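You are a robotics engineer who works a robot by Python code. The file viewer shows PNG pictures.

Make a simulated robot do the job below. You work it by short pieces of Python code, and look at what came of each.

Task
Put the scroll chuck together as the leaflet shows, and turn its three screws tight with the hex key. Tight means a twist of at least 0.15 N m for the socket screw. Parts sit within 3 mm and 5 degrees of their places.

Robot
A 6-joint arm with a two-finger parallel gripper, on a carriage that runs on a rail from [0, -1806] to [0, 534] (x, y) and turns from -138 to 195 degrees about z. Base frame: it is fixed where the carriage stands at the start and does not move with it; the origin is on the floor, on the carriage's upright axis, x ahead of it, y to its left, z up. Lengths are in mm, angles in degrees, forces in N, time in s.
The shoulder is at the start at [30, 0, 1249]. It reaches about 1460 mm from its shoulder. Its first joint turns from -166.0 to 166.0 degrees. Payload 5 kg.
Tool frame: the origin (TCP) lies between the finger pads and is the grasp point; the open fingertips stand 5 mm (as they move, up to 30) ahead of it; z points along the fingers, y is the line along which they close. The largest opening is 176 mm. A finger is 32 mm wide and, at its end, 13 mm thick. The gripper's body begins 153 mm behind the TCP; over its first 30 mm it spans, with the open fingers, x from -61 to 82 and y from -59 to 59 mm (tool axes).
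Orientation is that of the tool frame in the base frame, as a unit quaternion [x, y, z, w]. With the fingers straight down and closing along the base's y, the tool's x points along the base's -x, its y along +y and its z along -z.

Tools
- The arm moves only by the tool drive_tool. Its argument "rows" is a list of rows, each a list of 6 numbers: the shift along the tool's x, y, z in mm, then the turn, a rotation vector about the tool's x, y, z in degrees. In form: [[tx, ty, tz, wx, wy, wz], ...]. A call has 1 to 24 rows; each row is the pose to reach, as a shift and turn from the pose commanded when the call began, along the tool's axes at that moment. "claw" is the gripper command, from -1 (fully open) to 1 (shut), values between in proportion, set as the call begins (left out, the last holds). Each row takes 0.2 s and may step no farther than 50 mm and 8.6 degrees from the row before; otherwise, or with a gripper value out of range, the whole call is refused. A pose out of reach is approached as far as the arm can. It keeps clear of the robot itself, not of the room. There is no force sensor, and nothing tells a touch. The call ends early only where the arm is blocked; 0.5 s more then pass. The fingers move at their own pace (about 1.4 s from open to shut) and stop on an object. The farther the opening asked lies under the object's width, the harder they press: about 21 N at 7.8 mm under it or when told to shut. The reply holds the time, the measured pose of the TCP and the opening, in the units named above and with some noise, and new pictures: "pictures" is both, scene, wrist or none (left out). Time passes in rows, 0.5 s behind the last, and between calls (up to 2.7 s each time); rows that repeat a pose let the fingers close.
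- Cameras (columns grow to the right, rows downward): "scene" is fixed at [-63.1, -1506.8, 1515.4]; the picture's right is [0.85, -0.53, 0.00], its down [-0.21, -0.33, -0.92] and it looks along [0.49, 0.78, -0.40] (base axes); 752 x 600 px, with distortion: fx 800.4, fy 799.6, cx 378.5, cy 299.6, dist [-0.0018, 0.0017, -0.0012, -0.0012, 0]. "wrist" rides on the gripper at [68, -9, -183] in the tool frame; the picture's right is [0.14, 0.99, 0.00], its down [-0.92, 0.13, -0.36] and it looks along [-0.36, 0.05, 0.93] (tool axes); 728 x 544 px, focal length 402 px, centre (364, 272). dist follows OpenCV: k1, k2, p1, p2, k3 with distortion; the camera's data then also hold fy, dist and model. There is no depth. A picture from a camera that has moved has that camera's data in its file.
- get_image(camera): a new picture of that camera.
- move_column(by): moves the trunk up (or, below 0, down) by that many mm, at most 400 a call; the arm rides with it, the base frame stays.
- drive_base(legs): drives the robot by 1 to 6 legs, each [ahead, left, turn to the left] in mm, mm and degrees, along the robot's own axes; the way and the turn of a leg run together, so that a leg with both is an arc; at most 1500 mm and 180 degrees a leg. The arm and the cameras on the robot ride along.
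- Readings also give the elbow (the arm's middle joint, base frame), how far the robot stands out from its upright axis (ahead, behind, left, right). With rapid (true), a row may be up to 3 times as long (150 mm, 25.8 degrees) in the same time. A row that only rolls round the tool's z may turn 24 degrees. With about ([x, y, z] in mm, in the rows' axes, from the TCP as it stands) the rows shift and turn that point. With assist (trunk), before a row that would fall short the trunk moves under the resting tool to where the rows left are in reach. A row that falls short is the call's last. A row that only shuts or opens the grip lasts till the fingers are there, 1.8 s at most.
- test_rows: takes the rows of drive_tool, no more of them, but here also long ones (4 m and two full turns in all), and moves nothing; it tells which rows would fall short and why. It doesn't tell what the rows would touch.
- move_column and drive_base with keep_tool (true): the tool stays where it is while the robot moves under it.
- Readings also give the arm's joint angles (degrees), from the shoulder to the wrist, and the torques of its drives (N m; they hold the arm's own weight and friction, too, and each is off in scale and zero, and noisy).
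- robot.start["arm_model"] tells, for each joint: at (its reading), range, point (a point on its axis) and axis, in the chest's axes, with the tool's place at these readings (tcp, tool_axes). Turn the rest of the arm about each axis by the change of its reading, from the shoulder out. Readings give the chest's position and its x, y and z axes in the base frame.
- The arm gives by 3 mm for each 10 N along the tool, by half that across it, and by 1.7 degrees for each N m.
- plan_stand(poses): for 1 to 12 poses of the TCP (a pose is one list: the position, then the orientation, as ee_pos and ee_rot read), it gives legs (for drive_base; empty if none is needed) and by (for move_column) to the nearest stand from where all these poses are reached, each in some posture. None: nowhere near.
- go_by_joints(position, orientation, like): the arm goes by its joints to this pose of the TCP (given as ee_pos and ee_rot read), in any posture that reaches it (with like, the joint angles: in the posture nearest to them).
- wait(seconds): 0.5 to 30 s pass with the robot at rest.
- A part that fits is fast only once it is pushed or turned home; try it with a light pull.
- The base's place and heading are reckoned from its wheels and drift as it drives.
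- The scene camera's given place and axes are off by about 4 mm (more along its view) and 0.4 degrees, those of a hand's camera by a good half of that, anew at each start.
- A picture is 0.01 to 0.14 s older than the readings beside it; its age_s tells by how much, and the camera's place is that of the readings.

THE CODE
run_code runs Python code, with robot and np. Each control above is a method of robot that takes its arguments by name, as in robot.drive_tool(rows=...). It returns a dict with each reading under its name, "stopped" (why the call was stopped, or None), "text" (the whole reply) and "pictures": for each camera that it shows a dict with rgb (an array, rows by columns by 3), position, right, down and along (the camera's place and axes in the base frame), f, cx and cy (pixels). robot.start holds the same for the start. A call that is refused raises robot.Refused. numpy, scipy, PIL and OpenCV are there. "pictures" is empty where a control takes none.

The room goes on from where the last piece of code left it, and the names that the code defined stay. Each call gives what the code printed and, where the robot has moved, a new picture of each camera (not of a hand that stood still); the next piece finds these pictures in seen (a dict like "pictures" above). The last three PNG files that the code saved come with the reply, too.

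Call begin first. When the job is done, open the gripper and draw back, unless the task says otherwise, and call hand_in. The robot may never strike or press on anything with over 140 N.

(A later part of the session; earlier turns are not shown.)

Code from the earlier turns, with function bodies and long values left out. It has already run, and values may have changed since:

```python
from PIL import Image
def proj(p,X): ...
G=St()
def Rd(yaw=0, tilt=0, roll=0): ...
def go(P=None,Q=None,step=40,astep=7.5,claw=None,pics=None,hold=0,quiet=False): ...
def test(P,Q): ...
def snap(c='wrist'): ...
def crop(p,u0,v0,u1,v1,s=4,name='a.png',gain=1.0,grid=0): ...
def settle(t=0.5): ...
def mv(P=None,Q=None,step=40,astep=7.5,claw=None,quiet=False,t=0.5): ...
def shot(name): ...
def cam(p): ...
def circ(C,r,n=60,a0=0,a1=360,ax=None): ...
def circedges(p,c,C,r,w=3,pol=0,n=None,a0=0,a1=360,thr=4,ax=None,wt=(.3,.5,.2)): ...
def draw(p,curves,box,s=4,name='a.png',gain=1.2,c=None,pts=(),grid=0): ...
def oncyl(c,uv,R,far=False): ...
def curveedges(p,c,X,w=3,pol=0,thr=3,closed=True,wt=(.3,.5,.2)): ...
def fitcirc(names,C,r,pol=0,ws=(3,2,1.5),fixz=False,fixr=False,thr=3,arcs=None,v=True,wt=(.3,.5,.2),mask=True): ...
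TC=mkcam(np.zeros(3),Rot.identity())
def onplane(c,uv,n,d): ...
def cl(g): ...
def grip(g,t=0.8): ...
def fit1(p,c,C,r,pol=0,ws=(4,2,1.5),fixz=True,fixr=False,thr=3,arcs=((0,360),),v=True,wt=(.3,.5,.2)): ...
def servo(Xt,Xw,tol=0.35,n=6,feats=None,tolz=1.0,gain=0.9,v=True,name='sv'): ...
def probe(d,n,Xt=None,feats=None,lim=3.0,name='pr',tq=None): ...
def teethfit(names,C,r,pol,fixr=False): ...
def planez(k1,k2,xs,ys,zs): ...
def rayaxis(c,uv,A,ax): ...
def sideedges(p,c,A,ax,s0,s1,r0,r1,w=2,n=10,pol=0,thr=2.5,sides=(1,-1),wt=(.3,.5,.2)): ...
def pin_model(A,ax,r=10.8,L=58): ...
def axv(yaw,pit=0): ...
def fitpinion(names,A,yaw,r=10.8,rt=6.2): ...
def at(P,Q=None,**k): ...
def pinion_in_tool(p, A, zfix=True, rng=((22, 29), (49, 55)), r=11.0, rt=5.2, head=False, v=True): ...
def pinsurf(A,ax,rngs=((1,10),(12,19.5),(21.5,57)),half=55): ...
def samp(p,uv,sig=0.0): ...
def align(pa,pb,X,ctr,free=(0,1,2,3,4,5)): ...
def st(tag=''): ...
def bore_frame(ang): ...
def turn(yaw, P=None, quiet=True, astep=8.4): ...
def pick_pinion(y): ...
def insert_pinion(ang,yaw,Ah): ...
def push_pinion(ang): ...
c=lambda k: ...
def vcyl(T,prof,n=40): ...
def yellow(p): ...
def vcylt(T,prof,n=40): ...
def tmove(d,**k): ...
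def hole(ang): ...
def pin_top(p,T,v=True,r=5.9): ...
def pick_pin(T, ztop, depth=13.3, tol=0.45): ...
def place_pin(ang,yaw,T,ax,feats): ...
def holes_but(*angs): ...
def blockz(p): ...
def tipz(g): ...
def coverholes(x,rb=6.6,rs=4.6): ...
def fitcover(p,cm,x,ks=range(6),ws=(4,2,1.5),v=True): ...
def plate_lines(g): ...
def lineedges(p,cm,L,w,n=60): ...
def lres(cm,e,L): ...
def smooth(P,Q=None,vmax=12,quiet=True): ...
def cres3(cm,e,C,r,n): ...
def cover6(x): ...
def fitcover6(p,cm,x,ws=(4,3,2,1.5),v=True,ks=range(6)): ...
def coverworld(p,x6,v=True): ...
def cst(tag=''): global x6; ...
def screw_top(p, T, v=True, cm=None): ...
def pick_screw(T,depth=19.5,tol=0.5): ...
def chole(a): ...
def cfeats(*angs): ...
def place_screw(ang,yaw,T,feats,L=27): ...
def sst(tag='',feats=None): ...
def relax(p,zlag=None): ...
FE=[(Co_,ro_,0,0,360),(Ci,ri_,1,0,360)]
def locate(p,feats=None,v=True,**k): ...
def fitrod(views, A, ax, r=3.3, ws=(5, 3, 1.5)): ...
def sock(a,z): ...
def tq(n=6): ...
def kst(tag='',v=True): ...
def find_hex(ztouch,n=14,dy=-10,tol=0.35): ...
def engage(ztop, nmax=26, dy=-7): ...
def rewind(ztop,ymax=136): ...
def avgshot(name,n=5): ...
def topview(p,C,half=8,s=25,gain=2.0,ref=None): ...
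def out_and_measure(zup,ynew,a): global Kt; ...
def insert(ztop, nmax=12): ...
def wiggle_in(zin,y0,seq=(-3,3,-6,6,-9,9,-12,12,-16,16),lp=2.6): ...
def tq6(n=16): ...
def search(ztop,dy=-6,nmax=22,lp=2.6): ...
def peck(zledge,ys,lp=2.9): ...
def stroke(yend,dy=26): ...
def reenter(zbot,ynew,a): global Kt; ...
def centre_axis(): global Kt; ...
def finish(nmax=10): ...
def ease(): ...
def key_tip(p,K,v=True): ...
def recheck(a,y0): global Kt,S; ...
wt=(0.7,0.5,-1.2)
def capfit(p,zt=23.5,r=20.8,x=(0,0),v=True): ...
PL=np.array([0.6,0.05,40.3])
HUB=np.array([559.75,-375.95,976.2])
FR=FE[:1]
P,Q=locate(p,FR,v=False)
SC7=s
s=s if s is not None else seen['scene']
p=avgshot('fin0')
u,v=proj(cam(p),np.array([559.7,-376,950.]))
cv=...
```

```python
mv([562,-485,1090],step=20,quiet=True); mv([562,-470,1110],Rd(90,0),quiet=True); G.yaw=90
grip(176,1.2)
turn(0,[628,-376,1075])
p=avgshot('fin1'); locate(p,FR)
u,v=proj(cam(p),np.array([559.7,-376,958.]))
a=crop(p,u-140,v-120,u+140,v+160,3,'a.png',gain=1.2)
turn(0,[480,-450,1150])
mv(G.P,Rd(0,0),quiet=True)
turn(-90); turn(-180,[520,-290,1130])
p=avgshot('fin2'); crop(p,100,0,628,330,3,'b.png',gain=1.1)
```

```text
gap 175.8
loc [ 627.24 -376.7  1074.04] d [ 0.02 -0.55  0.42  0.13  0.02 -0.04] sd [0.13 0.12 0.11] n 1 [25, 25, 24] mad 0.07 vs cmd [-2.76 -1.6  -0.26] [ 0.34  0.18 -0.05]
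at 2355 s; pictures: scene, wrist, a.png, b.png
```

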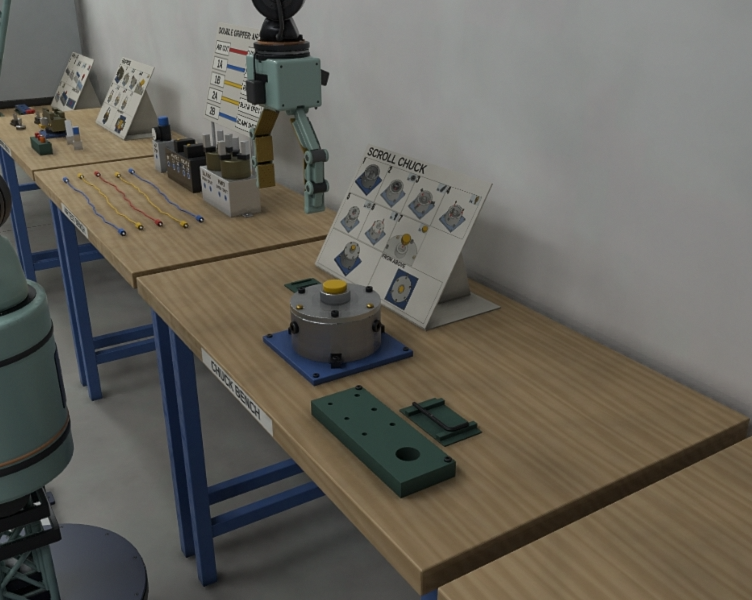

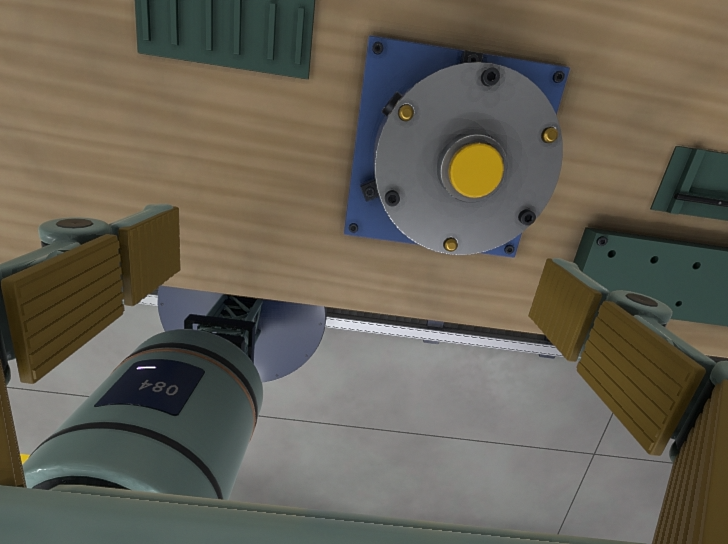

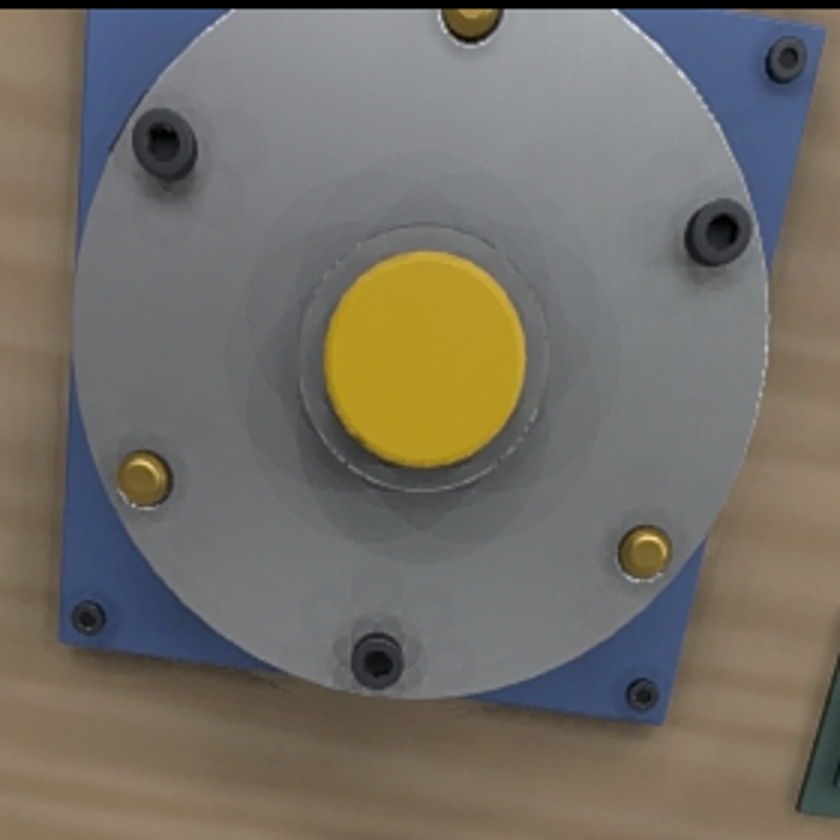

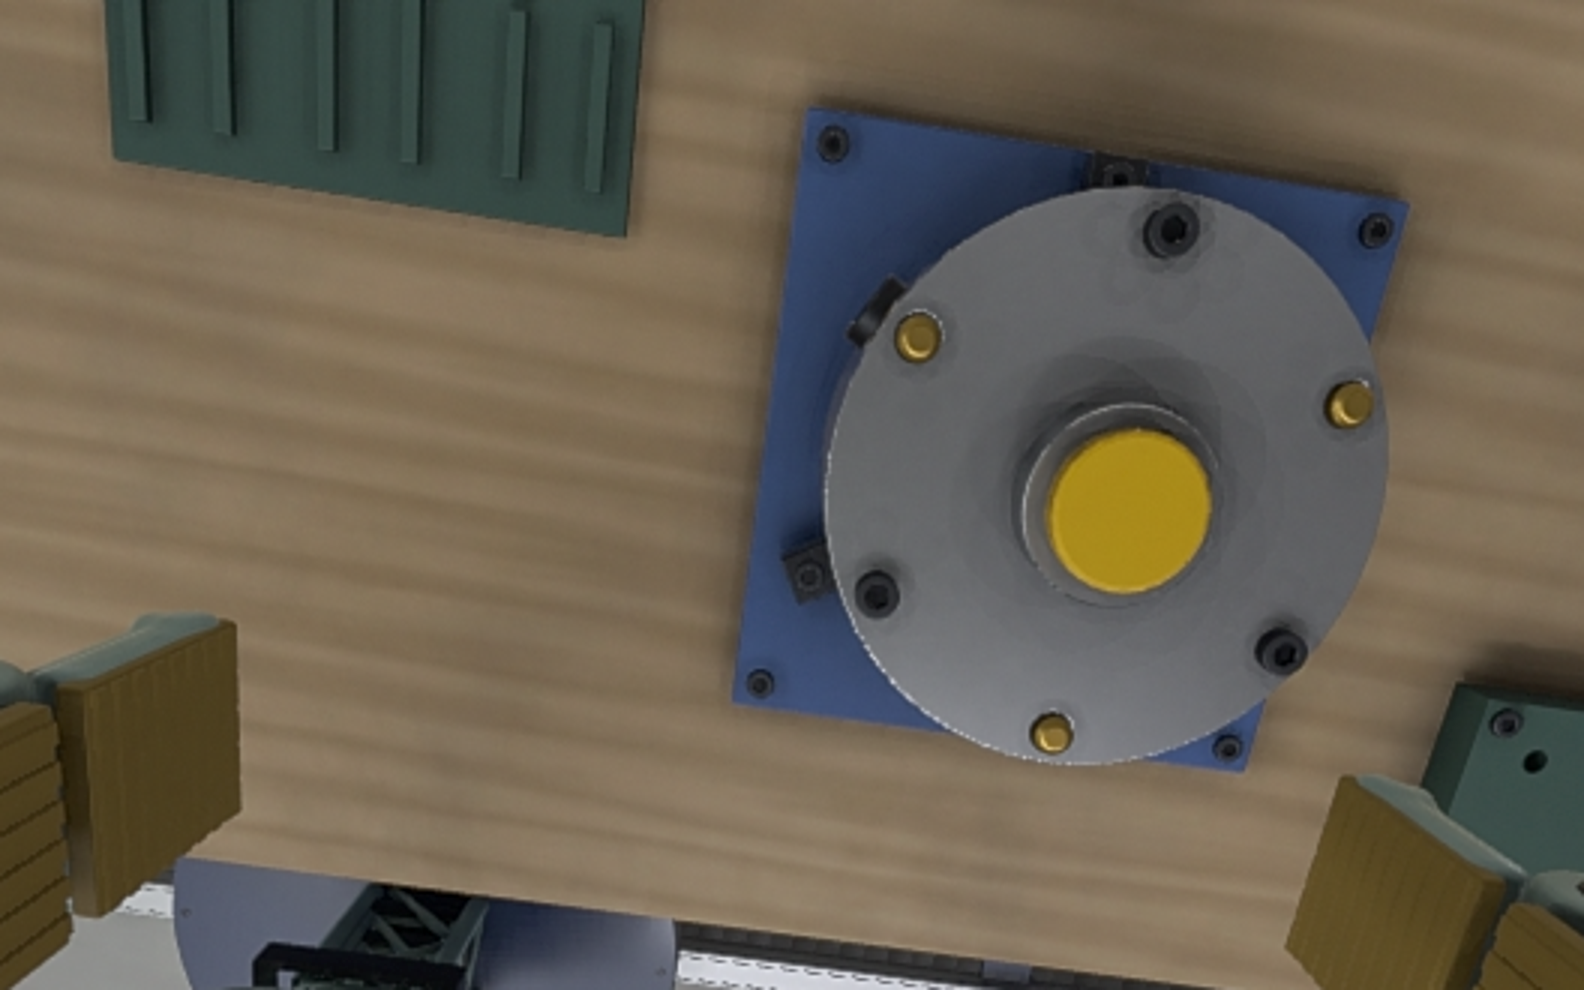

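```python
grip(60,1.2)
turn(-90); turn(0,[HUB[0],HUB[1],1060])
at([HUB[0],HUB[1],1020],step=12,quiet=True)
servo([0,0,0],[HUB[0]+0.3,HUB[1],1011],tol=0.7,tolz=0.8,n=7,gain=0.8,feats=FR,v=False)
grip(46,0.6); grip(38.5,1.2)
def capz(tag):
    p=avgshot('cz',3); P,Q=locate(p,FR,v=False); X,_,_=capfit(p,zt=24.1,v=False)
    e1=circedges(p,TC,X,20.8,w=1.5,a0=150,a1=210,wt=wt,thr=3,pol=-1)
    print(tag,'tcp',P,'lag',round((P-G.P)[2],2),'cap',P+Q.apply(X),'far edge row',e1[:,1].mean().round(2),np.array(G.last['joint torques'])[[1,3]],G.last['finger_gap'])
    return p
capz('gripped'); sA=snap('scene'); sA=sA if sA is not None else seen['scene']
for i in range(3):
    mv(G.P+[0,0,1.3],quiet=True); capz(i)
sB=snap('scene'); sB=sB if sB is not None else seen['scene']
Image.fromarray(np.hstack([crop(sA,305,260,365,315,10,None),crop(sB,305,260,365,315,10,None)])).save('a.png')
```

```text
gap 60.5
gap 46.2
gap 41.6
gripped tcp [ 559.58 -376.16 1011.72] lag 0.9 cap [ 560.21 -376.06  985.39] far edge row 283.6 [-49.82 -18.27] 41.6
0 tcp [ 559.6  -376.19 1011.74] lag -0.38 cap [ 560.19 -376.08  985.45] far edge row 283.59 [-55.19 -20.9 ] 41.6
1 tcp [ 559.62 -376.17 1012.23] lag -1.18 cap [ 560.26 -376.04  985.25] far edge row 283.2 [-56.37 -22.54] 41.6
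2 tcp [ 559.13 -375.84 1015.38] lag 0.66 cap [ 559.68 -375.8   988.13] far edge row 282.77 [-48.98 -18.47] 41.6
at 2374 s; pictures: scene, wrist, a.png
```

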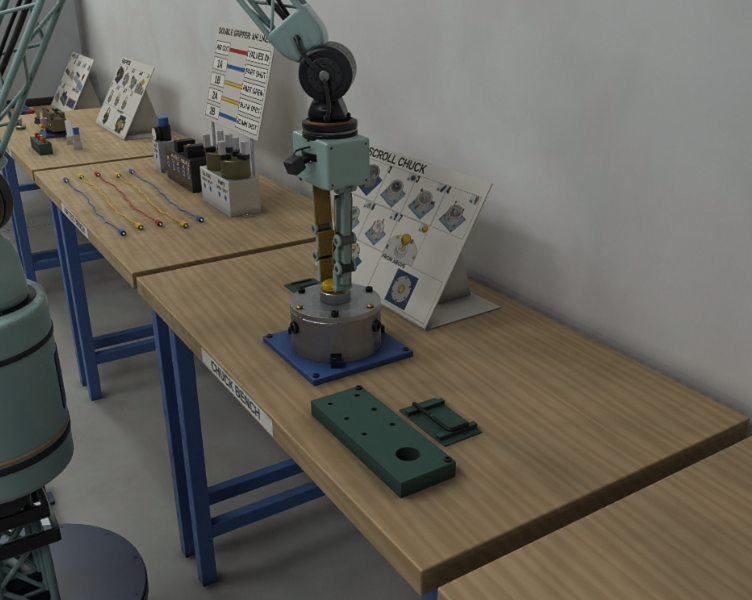

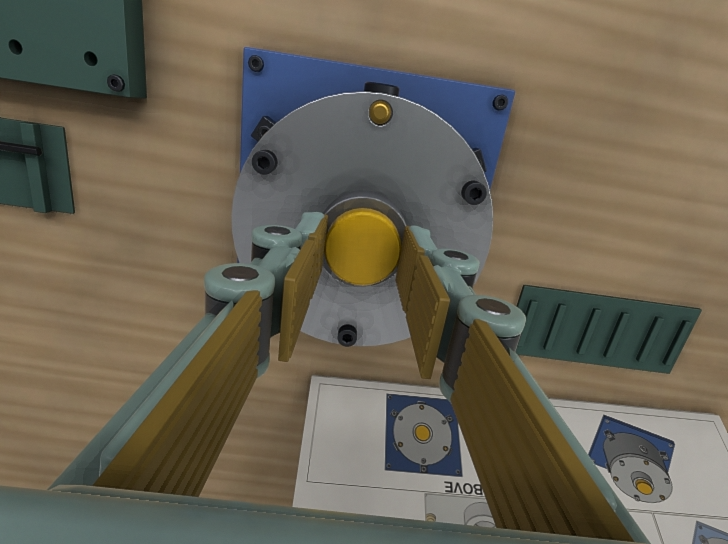

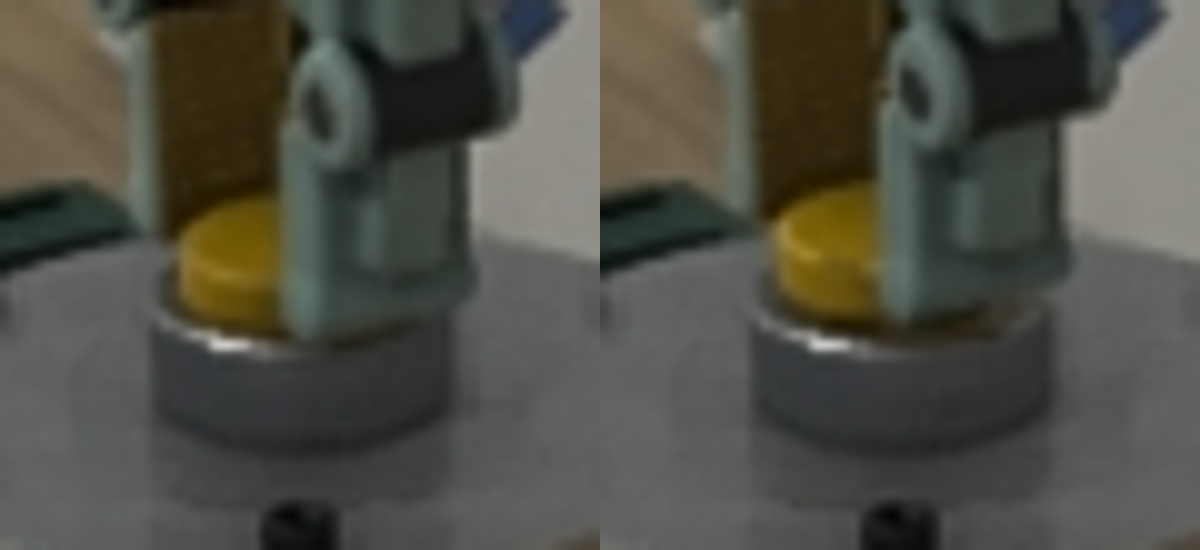

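```python
grip(33,0.8)
for i in range(9):
    mv(G.P+[0,0,-1.0],quiet=True); p=shot('pr'); P,Q=locate(p,FR,v=False); l=(P-G.P)[2]
    print(i,P,round(l,2),np.array(G.last['joint torques'])[[1,3]])
    if l>4.8: break
capz('pushed')
z0=P[2]
mv(np.r_[G.P[:2],z0-0.8],step=2,quiet=True); capz('neutral')
mv(G.P+[0,0,1.0],quiet=True); capz('light pull')
mv(G.P+[0,0,-1.5],quiet=True); capz('neutral')
```

```text
gap 41.6
0 [ 559.26 -375.79 1014.19] 0.48 [-49.92 -18.6 ]
1 [ 559.27 -375.79 1014.22] 1.5 [-49.96 -18.75]
2 [ 559.66 -375.53 1012.89] 1.18 [-49.68 -19.67]
3 [ 559.67 -375.62 1012.56] 1.85 [-48.15 -18.15]
4 [ 559.67 -375.62 1012.56] 2.85 [-46.59 -17.07]
5 [ 559.66 -375.61 1012.56] 3.85 [-44.78 -16.89]
6 [ 559.71 -375.51 1012.54] 4.83 [-42.81 -15.16]
pushed tcp [ 559.72 -375.51 1012.56] lag 4.84 cap [ 560.34 -375.52  985.15] far edge row 282.79 [-42.81 -15.16] 41.6
neutral tcp [ 559.71 -375.59 1012.63] lag 0.89 cap [ 560.33 -375.55  985.29] far edge row 282.81 [-47.83 -17.59] 41.6
light pull tcp [ 559.58 -375.6  1012.52] lag -0.23 cap [ 560.17 -375.57  985.24] far edge row 282.83 [-50.24 -19.54] 41.6
neutral tcp [ 559.64 -375.62 1012.57] lag 1.33 cap [ 560.22 -375.57  985.36] far edge row 282.85 [-48.36 -17.6 ] 41.6
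at 2385 s; pictures: scene, wrist
```

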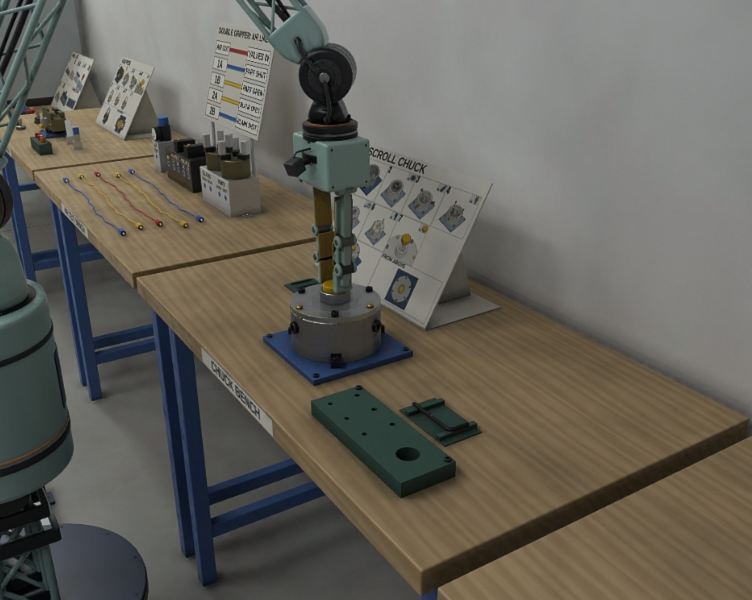

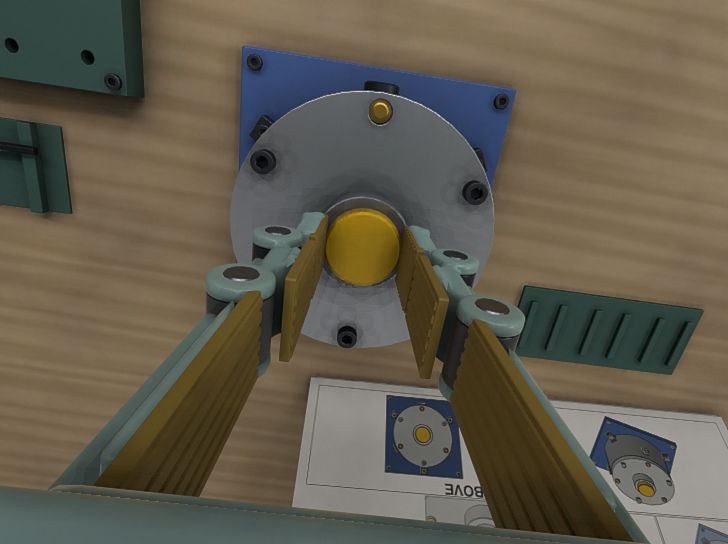

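```python
mv(G.P+[0,0,-3.5],step=2,quiet=True); mv(G.P+[0,0,4.5],step=2,quiet=True)
for i in range(5):
    t=np.mean([robot.wait(seconds=0.5)['joint torques'][1] for k in range(4)]); capz('pull %.1f'%t)
    if t<-51.8: break
    mv(G.P+[0,0,0.4],quiet=True)
mv(G.P+[0,0,-2.5],step=2,quiet=True); capz('down')
grip(60,1.0)
mv(G.P+[0,0,25],step=10,quiet=True)
go(claw=cl(8),hold=0,quiet=True); settle(1.2)
at([HUB[0]+0.5,HUB[1]+0.3,1019],step=6,quiet=True)
probe([0,0,-1.5],11,Xt=np.array([0,0,tipz(8)]),feats=FR,lim=9.0)
mv(G.P+[0,0,12],step=3,quiet=True); mv(G.P+[0,0,20],quiet=True)
s=snap('scene'); s=s if s is not None else seen['scene']
Image.fromarray(np.hstack([crop(SC7,305,260,365,315,10,None),crop(s,305,260,365,315,10,None)])).save('a.png')
```

```text
pull -50.7 tcp [ 559.68 -375.64 1012.63] lag 0.38 cap [ 560.28 -375.61  985.31] far edge row 282.8 [-49.92 -19.25] 41.6
pull -50.4 tcp [ 560.14 -375.98 1013.09] lag 0.45 cap [ 560.72 -375.93  985.77] far edge row 282.78 [-48.77 -19.97] 41.6
pull -50.3 tcp [ 560.14 -375.99 1013.1 ] lag 0.06 cap [ 560.74 -375.92  985.71] far edge row 282.78 [-50.35 -19.4 ] 41.6
pull -50.5 tcp [ 560.09 -375.98 1013.99] lag 0.55 cap [ 560.65 -375.95  986.8 ] far edge row 282.81 [-50.33 -18.36] 41.6
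pull -50.4 tcp [ 560.1  -375.99 1014.03] lag 0.19 cap [ 560.67 -375.94  986.8 ] far edge row 282.82 [-49.66 -19.2 ] 41.6
down tcp [ 560.12 -375.97 1012.57] lag 0.83 cap [ 560.74 -375.92  985.15] far edge row 282.77 [-49.73 -18.1 ] 41.6
gap 59.9
0 X [ 560.87 -374.88  989.29] lag 0.36 rerr [ 0.27 -0.38  0.06] tq [  0.04 -50.13 -19.67   0.42   0.1   -0.44] 7.8
1 X [ 560.33 -375.72  988.25] lag 0.82 rerr [ 0.26 -0.38  0.07] tq [ -0.58 -50.46 -19.09   0.33   0.14  -0.5 ] 7.8
2 X [ 560.28 -375.71  987.77] lag 1.84 rerr [ 0.21 -0.35  0.06] tq [ -0.55 -49.21 -17.52   0.32   0.21  -0.35] 7.8
3 X [ 560.29 -375.62  987.74] lag 3.31 rerr [ 0.01 -0.13  0.08] tq [ -1.17 -44.93 -15.68   0.55  -0.25  -0.44] 7.8
4 X [ 560.31 -375.66  987.75] lag 4.82 rerr [ 0.07 -0.18  0.09] tq [ -0.95 -44.23 -16.     0.47  -0.14  -0.39] 7.8
5 X [ 559.9  -375.88  987.86] lag 6.42 rerr [ 0.08 -0.18  0.09] tq [ -2.7  -41.22 -15.82   0.42  -0.64  -0.34] 7.8
6 X [ 559.84 -375.95  987.83] lag 7.9 rerr [ 0.09 -0.21  0.1 ] tq [ -0.88 -38.62 -13.8    0.4   -0.62  -0.43] 7.8
7 X [ 559.86 -375.85  987.8 ] lag 9.37 rerr [-0.03 -0.16  0.12] tq [ -2.69 -36.07 -12.06   0.68  -0.82  -0.43] 7.8
contact
at 2420 s; pictures: scene, wrist, a.png
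```

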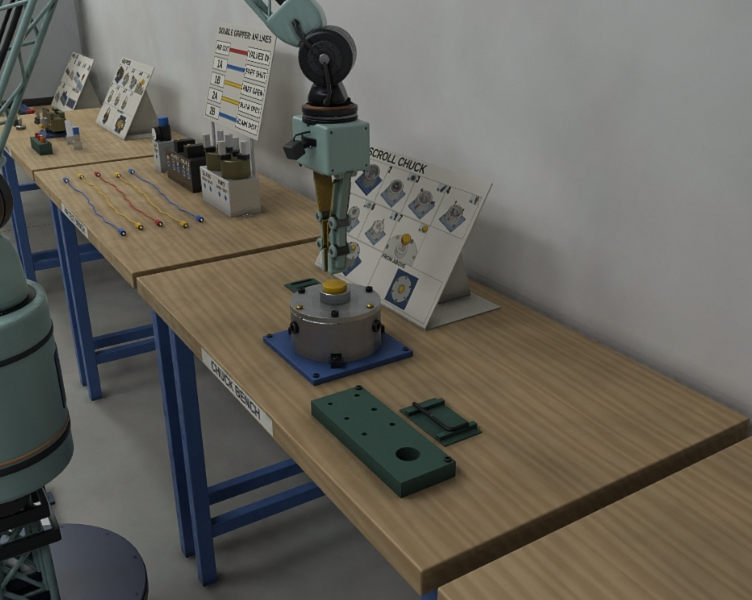

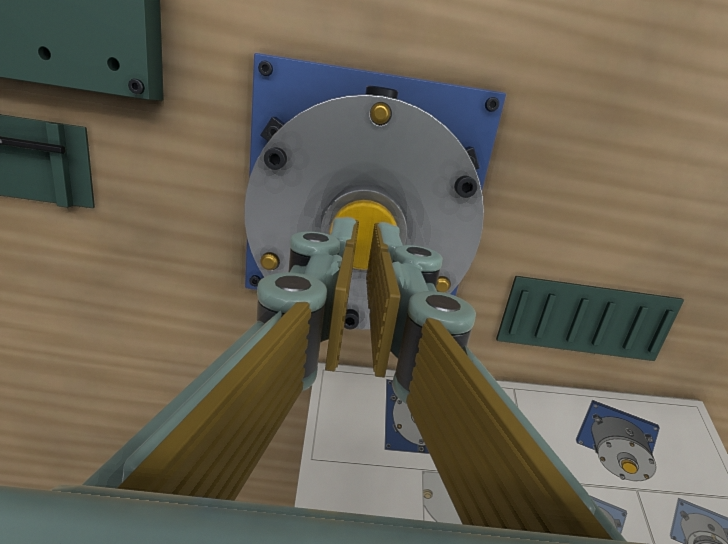

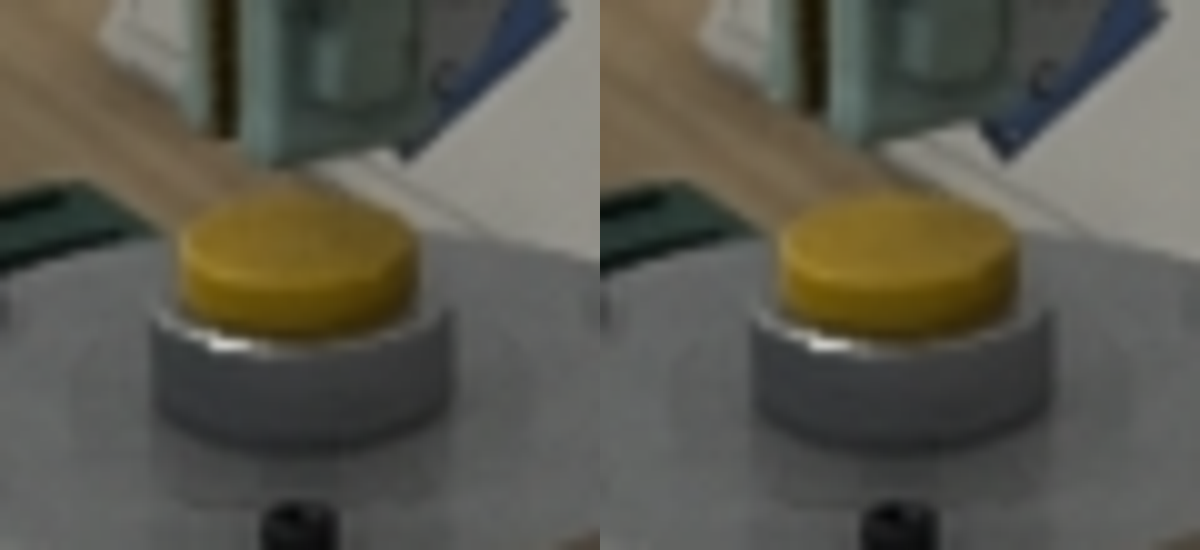

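```python
def press(lag):
    go(claw=cl(8),hold=0,quiet=True); settle(1.2)
    at([HUB[0]+0.5,HUB[1]+0.3,1019],step=6,quiet=True)
    for i in range(14):
        mv(G.P+[0,0,-2],step=2.5,quiet=True); p=shot('pr'); P,Q=locate(p,FR,v=False); l=(P-G.P)[2]
        print(i,(P+Q.apply([0,0,tipz(8)])).round(2),round(l,2),np.array(G.last['joint torques'])[[1,3]])
        if l>lag: break
    settle(1.0)
    mv(G.P+[0,0,l+3],step=3,quiet=True); mv(G.P+[0,0,15],quiet=True)
press(14.5)
grip(60,1.2)
at([HUB[0],HUB[1],1018],step=8,quiet=True)
servo([0,0,0],[HUB[0]+0.3,HUB[1],1011.3],tol=0.7,tolz=0.8,n=7,gain=0.8,feats=FR,v=False)
grip(46,0.6); grip(38.5,1.2)
for i in range(8):
    t=np.mean([robot.wait(seconds=0.5)['joint torques'][1] for k in range(4)]); capz('pull %.1f'%t)
    if t<-52.3: break
    mv(G.P+[0,0,0.4],quiet=True)
```

```text
0 [ 558.79 -375.85  989.27] 0.83 [-49.95 -18.61]
1 [ 558.77 -375.88  987.85] 1.42 [-47.46 -17.94]
2 [ 558.77 -375.87  987.82] 3.39 [-45.12 -16.79]
3 [ 558.77 -375.88  987.78] 5.35 [-43.15 -16.22]
4 [ 558.81 -375.84  987.75] 7.32 [-39.62 -16.42]
5 [ 558.81 -375.8   987.7 ] 9.27 [-37.68 -15.12]
6 [ 558.88 -375.77  987.64] 11.21 [-31.15 -12.87]
7 [ 558.96 -375.75  987.57] 13.14 [-30.32 -12.24]
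8 [ 559.05 -375.71  987.65] 15.22 [-26.77  -7.53]
gap 60.6
gap 45.5
gap 41.2
pull -50.9 tcp [ 560.44 -376.08 1011.52] lag 1.58 cap [ 560.11 -376.05  985.44] far edge row 282.26 [-50.91 -18.68] 41.2
pull -50.2 tcp [ 560.45 -376.07 1011.52] lag 1.18 cap [ 560.11 -376.04  985.46] far edge row 282.26 [-50.41 -19.79] 41.2
pull -49.7 tcp [ 560.18 -376.43 1011.54] lag 0.8 cap [ 559.84 -376.4   985.53] far edge row 282.3 [-50.95 -19.13] 41.2
pull -50.3 tcp [ 560.19 -376.43 1011.54] lag 0.41 cap [ 559.87 -376.4   985.48] far edge row 282.29 [-50.29 -19.12] 41.2
pull -49.7 tcp [ 559.8  -375.99 1011.62] lag 0.08 cap [ 559.56 -375.99  985.5 ] far edge row 282.32 [-50.54 -16.78] 41.2
pull -50.5 tcp [ 559.9  -376.01 1012.44] lag 0.5 cap [ 559.65 -376.01  986.33] far edge row 282.4 [-49.68 -18.43] 41.2
pull -50.2 tcp [ 559.9  -376.   1012.44] lag 0.11 cap [ 559.65 -376.01  986.37] far edge row 282.43 [-49.14 -18.66] 41.2
pull -50.4 tcp [ 559.9  -376.   1012.44] lag -0.29 cap [ 559.61 -376.02  986.48] far edge row 282.43 [-49.13 -17.95] 41.2
at 2469 s; pictures: scene, wrist
```

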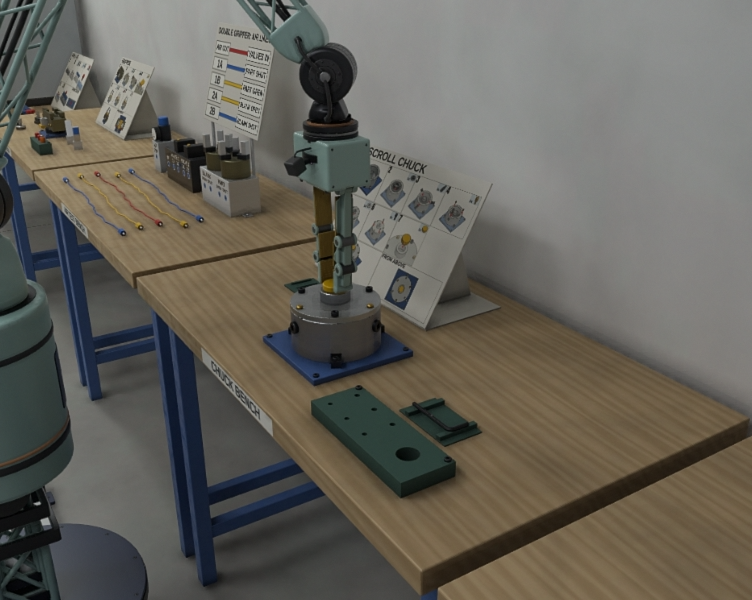

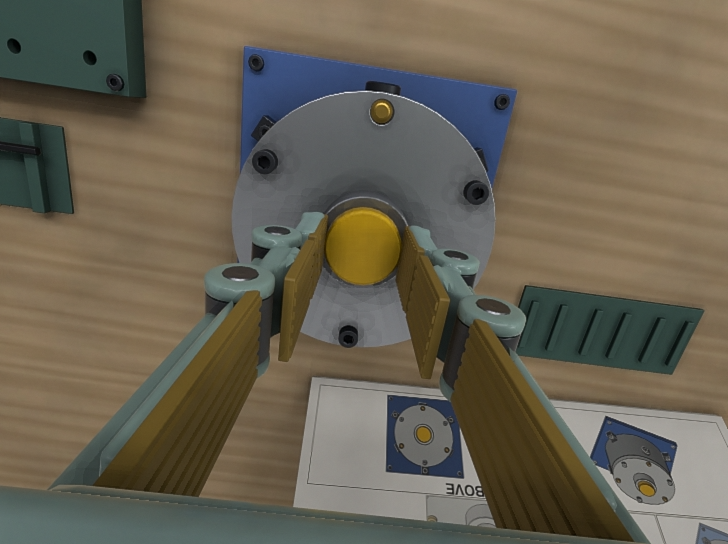

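```python
for i in range(8):
    mv(G.P+[0,0,0.5],quiet=True)
    t=np.mean([robot.wait(seconds=0.5)['joint torques'][1] for k in range(3)]); capz('pull %.1f'%t)
    if t<-52.3: break
s=snap('scene'); s=s if s is not None else seen['scene']
crop(s,305,260,365,315,10,'a.png')
```

```text
pull -50.1 tcp [ 559.72 -376.36 1014.41] lag 0.77 cap [ 559.53 -376.32  988.47] far edge row 282.57 [-50.64 -19.72] 41.2
pull -50.3 tcp [ 559.73 -376.36 1014.41] lag 0.27 cap [ 559.54 -376.34  988.46] far edge row 282.58 [-50.95 -18.53] 41.2
pull -50.0 tcp [ 559.72 -376.39 1014.37] lag -0.27 cap [ 559.51 -376.35  988.47] far edge row 282.59 [-50.63 -19.51] 41.2
pull -50.0 tcp [ 559.58 -376.18 1015.72] lag 0.58 cap [ 559.88 -376.09  989.14] far edge row 283.0 [-49.58 -19.88] 41.2
pull -50.1 tcp [ 559.58 -376.22 1015.66] lag 0.03 cap [ 559.85 -376.14  989.1 ] far edge row 282.98 [-51.08 -18.69] 41.2
pull -49.9 tcp [ 559.58 -376.22 1015.67] lag -0.46 cap [ 559.85 -376.11  989.12] far edge row 283.0 [-50.39 -18.89] 41.2
pull -50.5 tcp [ 559.61 -376.18 1016.63] lag -0.01 cap [ 559.9  -376.1   989.99] far edge row 282.97 [-50.96 -19.21] 41.2
pull -50.4 tcp [ 559.63 -376.19 1017.64] lag 0.51 cap [ 559.97 -376.13  990.8 ] far edge row 282.87 [-49.93 -19.44] 41.2
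at 2488 s; pictures: scene, wrist, a.png
```

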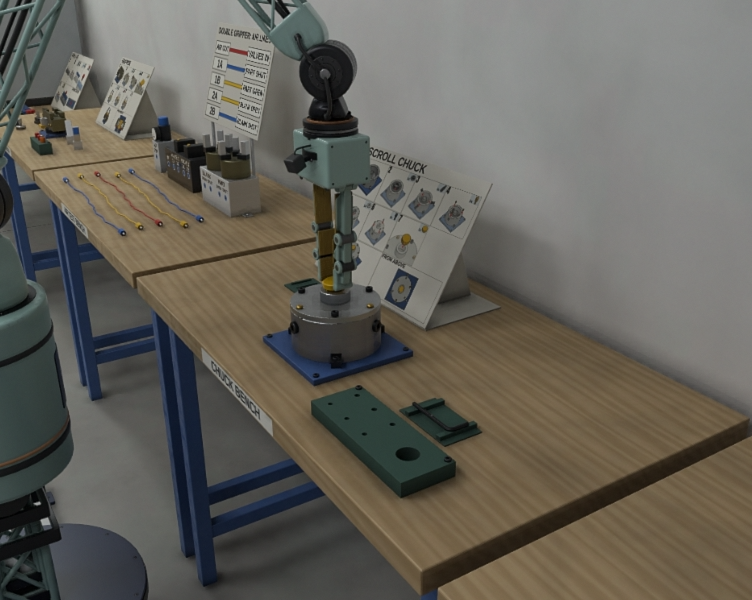

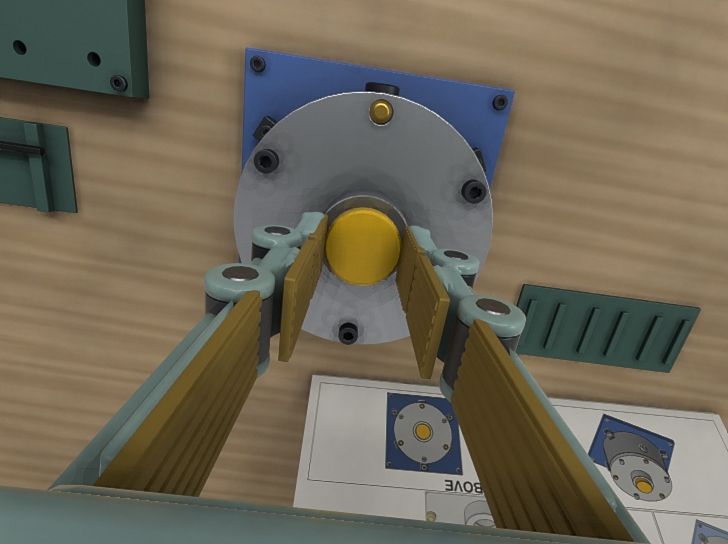

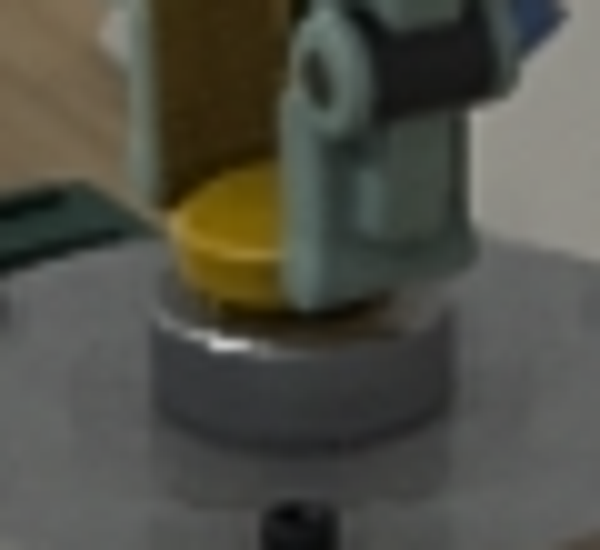

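```python
grip(33,0.8)
mv(G.P+[0,0,30],step=8,quiet=True); settle(1.0)
p=avgshot('cp8'); X,_,_=capfit(p,zt=24.1); zt_=25.5; X,_,_=capfit(p,zt=zt_)
# height in the grip is known from the seated pose: cap edge 985.3 at tcp 1011.5
print(locate(p,FE,v=False)[0])
PL=np.array([X[0],X[1],X[2]+15.2])
mv(G.P+[0,0,-24],step=8,quiet=True)
servo(PL,HUB+[0,0,3],tol=0.4,tolz=1.0,n=7,gain=0.7,feats=FR,v=False)
for i in range(18):
    p=shot('pr'); P,Q=locate(p,FR,v=False); e=P+Q.apply(PL)-HUB; l=(P-G.P)[2]
    print(i,'plug-hub',e,'tcp z',P[2].round(2),'lag',round(l,2),np.array(G.last['joint torques'])[[1,3,5]],G.last['finger_gap'])
    if l>5.3: break
    d=np.clip(-e[:2]*0.5,-.35,.35) if e[2]>-0.5 else np.zeros(2)
    mv(G.P+np.r_[d,-1.0],quiet=True)
capz('pushed')
mv(G.P+[0,0,l-1.2],step=2,quiet=True)
def pulltest(n=9,lim=-52.3):
    for i in range(n):
        t=np.mean([robot.wait(seconds=0.5)['joint torques'][1] for k in range(4)]); p=capz('pull %.1f'%t)
        if i==0: z0=p['Pf'][2]
        if t<lim: print('held'); return True
        if p['Pf'][2]>z0+1.2: print('rises'); return False
        mv(G.P+[0,0,0.4],quiet=True)
held=pulltest()
```

```text
gap 41.2
[ 0.28 -0.09 25.73] 90 90 0.23628866695767486
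[ 0.31 -0.1  25.66] 90 90 0.23057678351817787
[ 558.96 -376.77 1047.55]
0 plug-hub [-0.05 -0.09  3.07] tcp z 1020.14 lag 0.62 [-49.6  -18.47   0.05] 41.2
1 plug-hub [-0.05 -0.05  3.08] tcp z 1020.14 lag 1.62 [-49.84 -18.72   0.3 ] 41.2
2 plug-hub [-0.08 -0.09  1.92] tcp z 1018.98 lag 1.46 [-49.78 -19.77   0.32] 41.2
3 plug-hub [-0.06 -0.01  1.01] tcp z 1018.07 lag 1.55 [-49.27 -19.69   0.34] 41.2
4 plug-hub [ 0.76 -0.54 -0.53] tcp z 1016.54 lag 1.01 [-49.65 -18.93   0.23] 41.2
5 plug-hub [ 0.53 -0.28 -0.93] tcp z 1016.13 lag 1.61 [-49.22 -19.41  -0.45] 41.2
6 plug-hub [ 0.25 -0.13 -2.05] tcp z 1015.01 lag 1.49 [-50.68 -19.94  -0.48] 41.2
7 plug-hub [ 0.22 -0.13 -2.94] tcp z 1014.12 lag 1.6 [-49.77 -19.22  -0.09] 41.2
8 plug-hub [ 0.18 -0.09 -4.06] tcp z 1013.0 lag 1.48 [-50.77 -18.87   0.15] 41.2
9 plug-hub [ 0.17 -0.05 -4.44] tcp z 1012.62 lag 2.1 [-49.16 -18.47   0.15] 41.2
10 plug-hub [ 0.55  0.3  -5.5 ] tcp z 1011.56 lag 2.04 [-48.22 -18.49   0.2 ] 41.2
11 plug-hub [ 0.63  0.3  -5.68] tcp z 1011.38 lag 2.86 [-47.65 -17.78   0.11] 41.2
12 plug-hub [ 0.65  0.3  -5.71] tcp z 1011.36 lag 3.83 [-45.37 -16.25  -0.21] 41.2
13 plug-hub [ 0.57 -0.12 -5.58] tcp z 1011.48 lag 4.96 [-43.46 -15.16  -0.16] 41.2
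14 plug-hub [ 0.57 -0.13 -5.57] tcp z 1011.49 lag 5.97 [-41.71 -15.2   -0.44] 41.2
pushed tcp [ 560.46 -376.06 1011.49] lag 5.97 cap [ 560.17 -376.03  985.46] far edge row 282.37 [-41.71 -15.2 ] 41.2
pull -48.6 tcp [ 560.46 -376.05 1011.49] lag 1.2 cap [ 560.17 -376.02  985.46] far edge row 282.36 [-48.16 -18.24] 41.2
pull -48.0 tcp [ 560.46 -376.06 1011.48] lag 0.79 cap [ 560.17 -376.04  985.47] far edge row 282.37 [-47.64 -18.14] 41.2
pull -50.4 tcp [ 560.47 -376.07 1011.5 ] lag 0.41 cap [ 560.16 -376.07  985.52] far edge row 282.37 [-50.08 -18.55] 41.2
pull -50.3 tcp [ 560.46 -376.07 1011.5 ] lag 0.01 cap [ 560.18 -376.06  985.46] far edge row 282.36 [-50.81 -19.59] 41.2
pull -50.1 tcp [ 560.47 -376.06 1011.51] lag -0.38 cap [ 560.17 -376.07  985.51] far edge row 282.36 [-50.5  -19.27] 41.2
pull -51.8 tcp [ 560.48 -376.01 1011.54] lag -0.75 cap [ 560.13 -376.04  985.66] far edge row 282.41 [-52.38 -19.23] 41.2
pull -54.7 tcp [ 560.48 -376.08 1011.51] lag -1.18 cap [ 560.17 -376.07  985.49] far edge row 282.38 [-54.08 -22.47] 41.2
held
at 2530 s; pictures: scene, wrist
```

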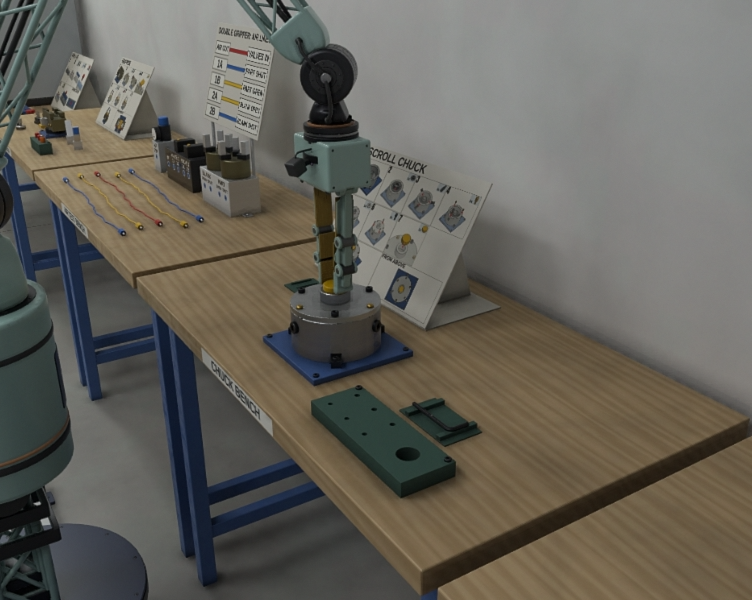

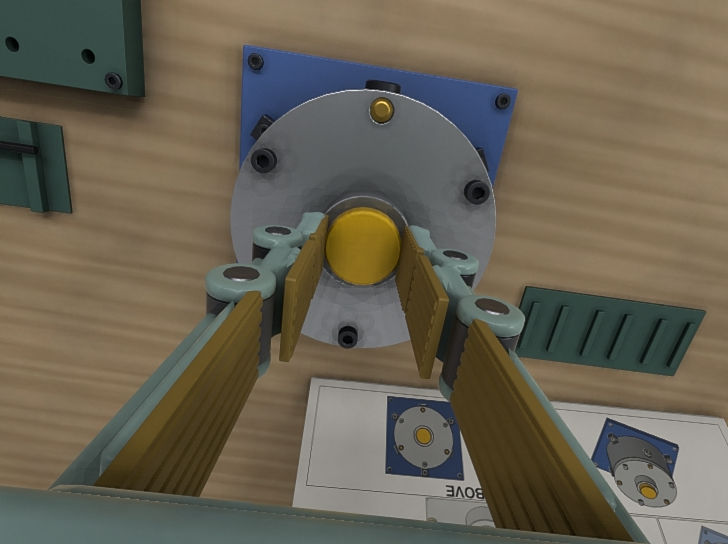

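```python
mv(G.P+[0,0,-6],step=2,quiet=True); capz('pushed')
mv(G.P+[0,0,3],step=2,quiet=True); capz('eased')
grip(70,1.2)
mv(G.P+[0,0,25],step=8,quiet=True); mv(G.P+[0,0,70],quiet=True)
grip(176,1.5)
turn(0,[610,-376,1110])
p=avgshot('fin3'); locate(p,FR)
mv([480,-300,1200],quiet=True)
robot.wait(seconds=3)
s=snap('scene'); s=s if s is not None else seen['scene']
Image.fromarray(np.hstack([crop(SC7,305,260,365,315,10,None),crop(s,305,260,365,315,10,None)])).save('a.png')
s0=robot.start['pictures']['scene']
Image.fromarray(np.vstack([crop(s0,240,130,620,510,2,None),crop(s,240,130,620,510,2,None)])).save('b.png')
u,v=proj(cam(p),np.array([559.7,-376,958.])); crop(p,u-125,v-120,u+125,v+130,3,'c.png',gain=1.2)
print(G.last['ee_pos'],G.last['finger_gap'])
```

```text
pushed tcp [ 560.47 -376.1  1011.51] lag 4.82 cap [ 560.17 -376.06  985.51] far edge row 282.38 [-43.95 -18.09] 41.2
eased tcp [ 560.46 -376.1  1011.5 ] lag 1.81 cap [ 560.17 -376.06  985.46] far edge row 282.36 [-48.18 -17.83] 41.2
gap 69.7
gap 176.0
loc [ 608.25 -376.64 1110.26] d [-0.55  0.37  0.19  0.12 -0.01 -0.01] sd [0.14 0.15 0.11] n 1 [40, 23, 34, 26] mad 0.06 vs cmd [-3.75 -1.54  0.96] [ 0.13 -0.1   0.14]
[477.5, -301.3, 1200.2] 176.0
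at 2546 s; pictures: scene, wrist, a.png, b.png, c.png
```

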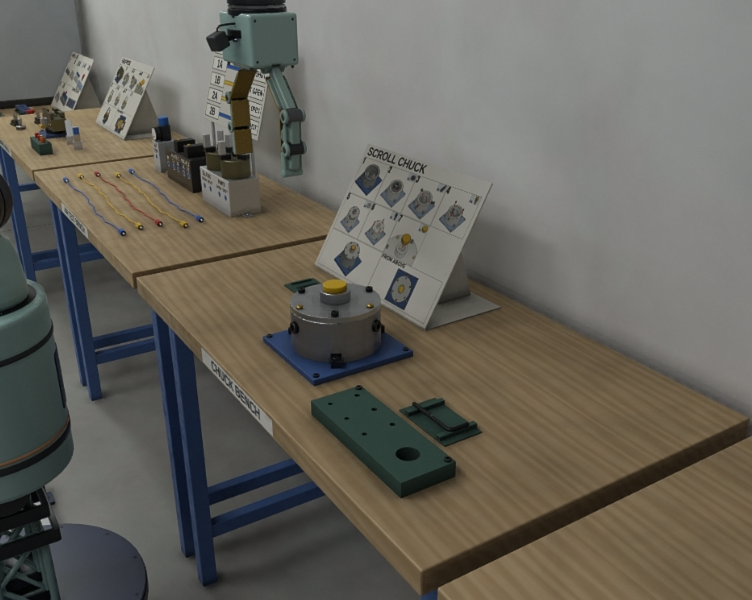

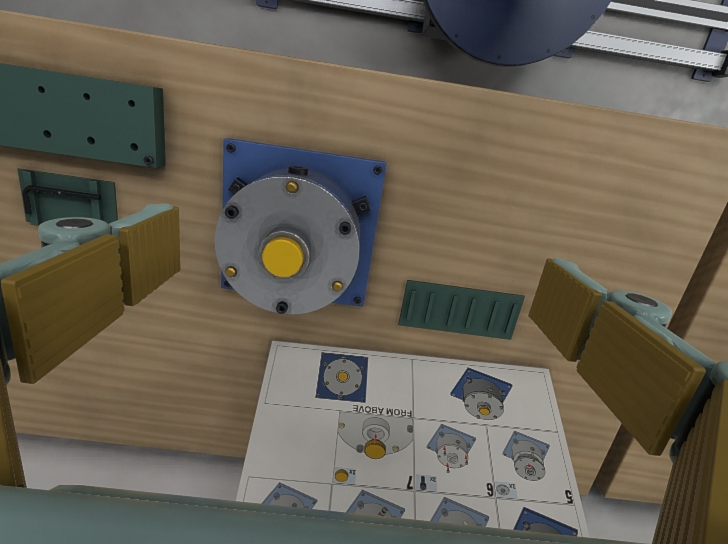

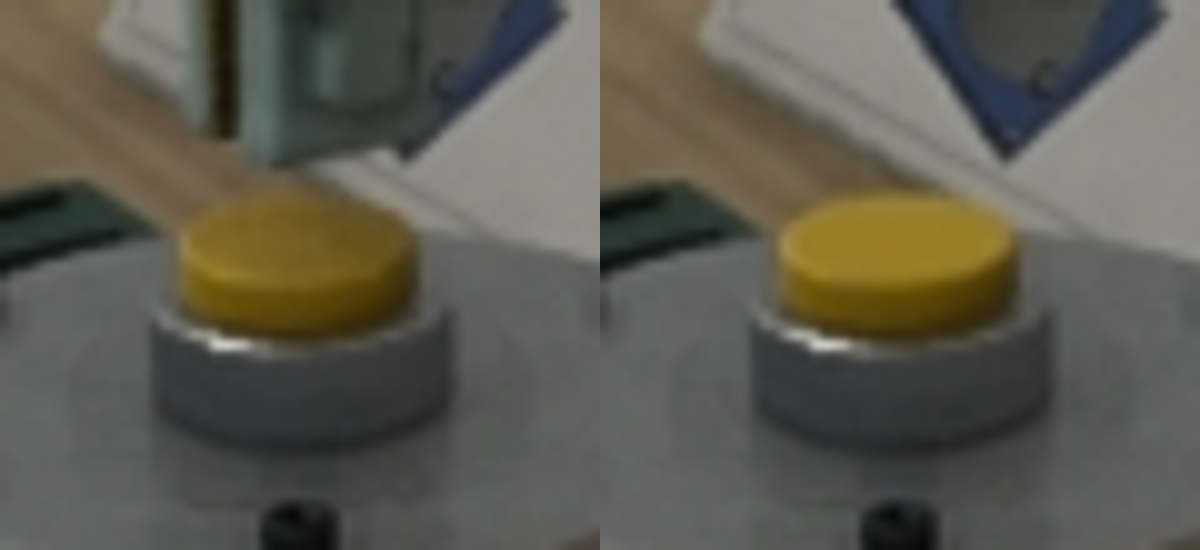

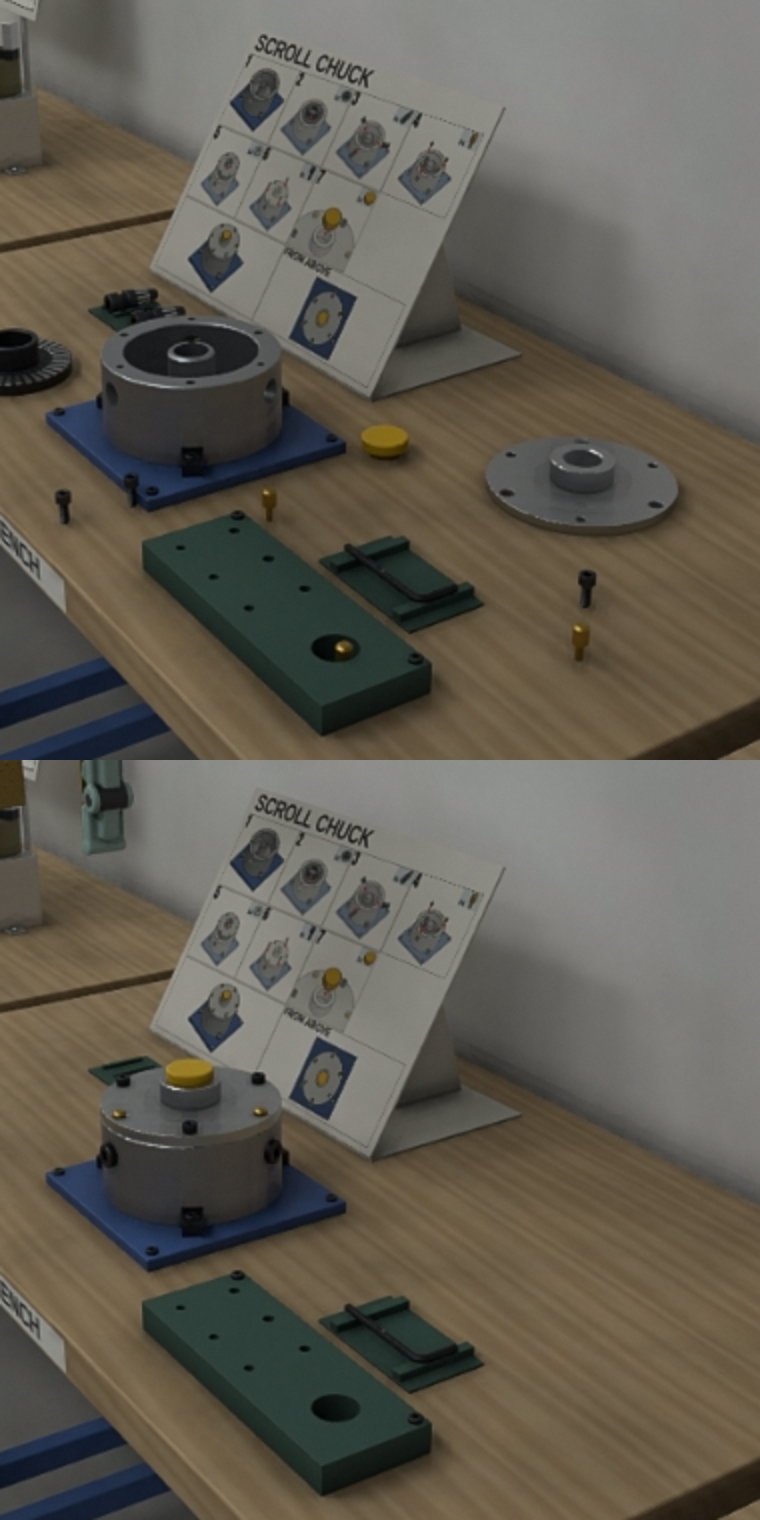

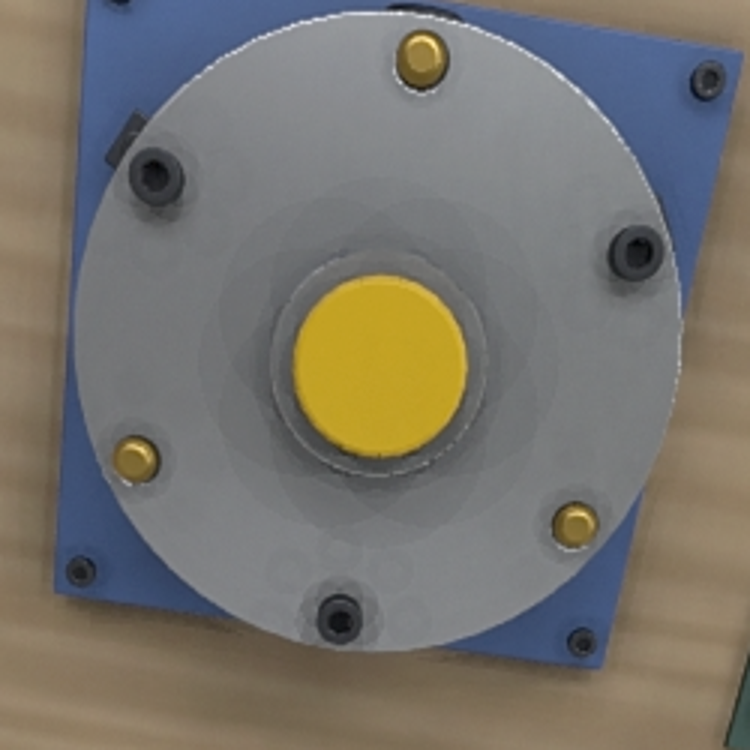

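Request:
hand_in()

```text
Handed in.
```

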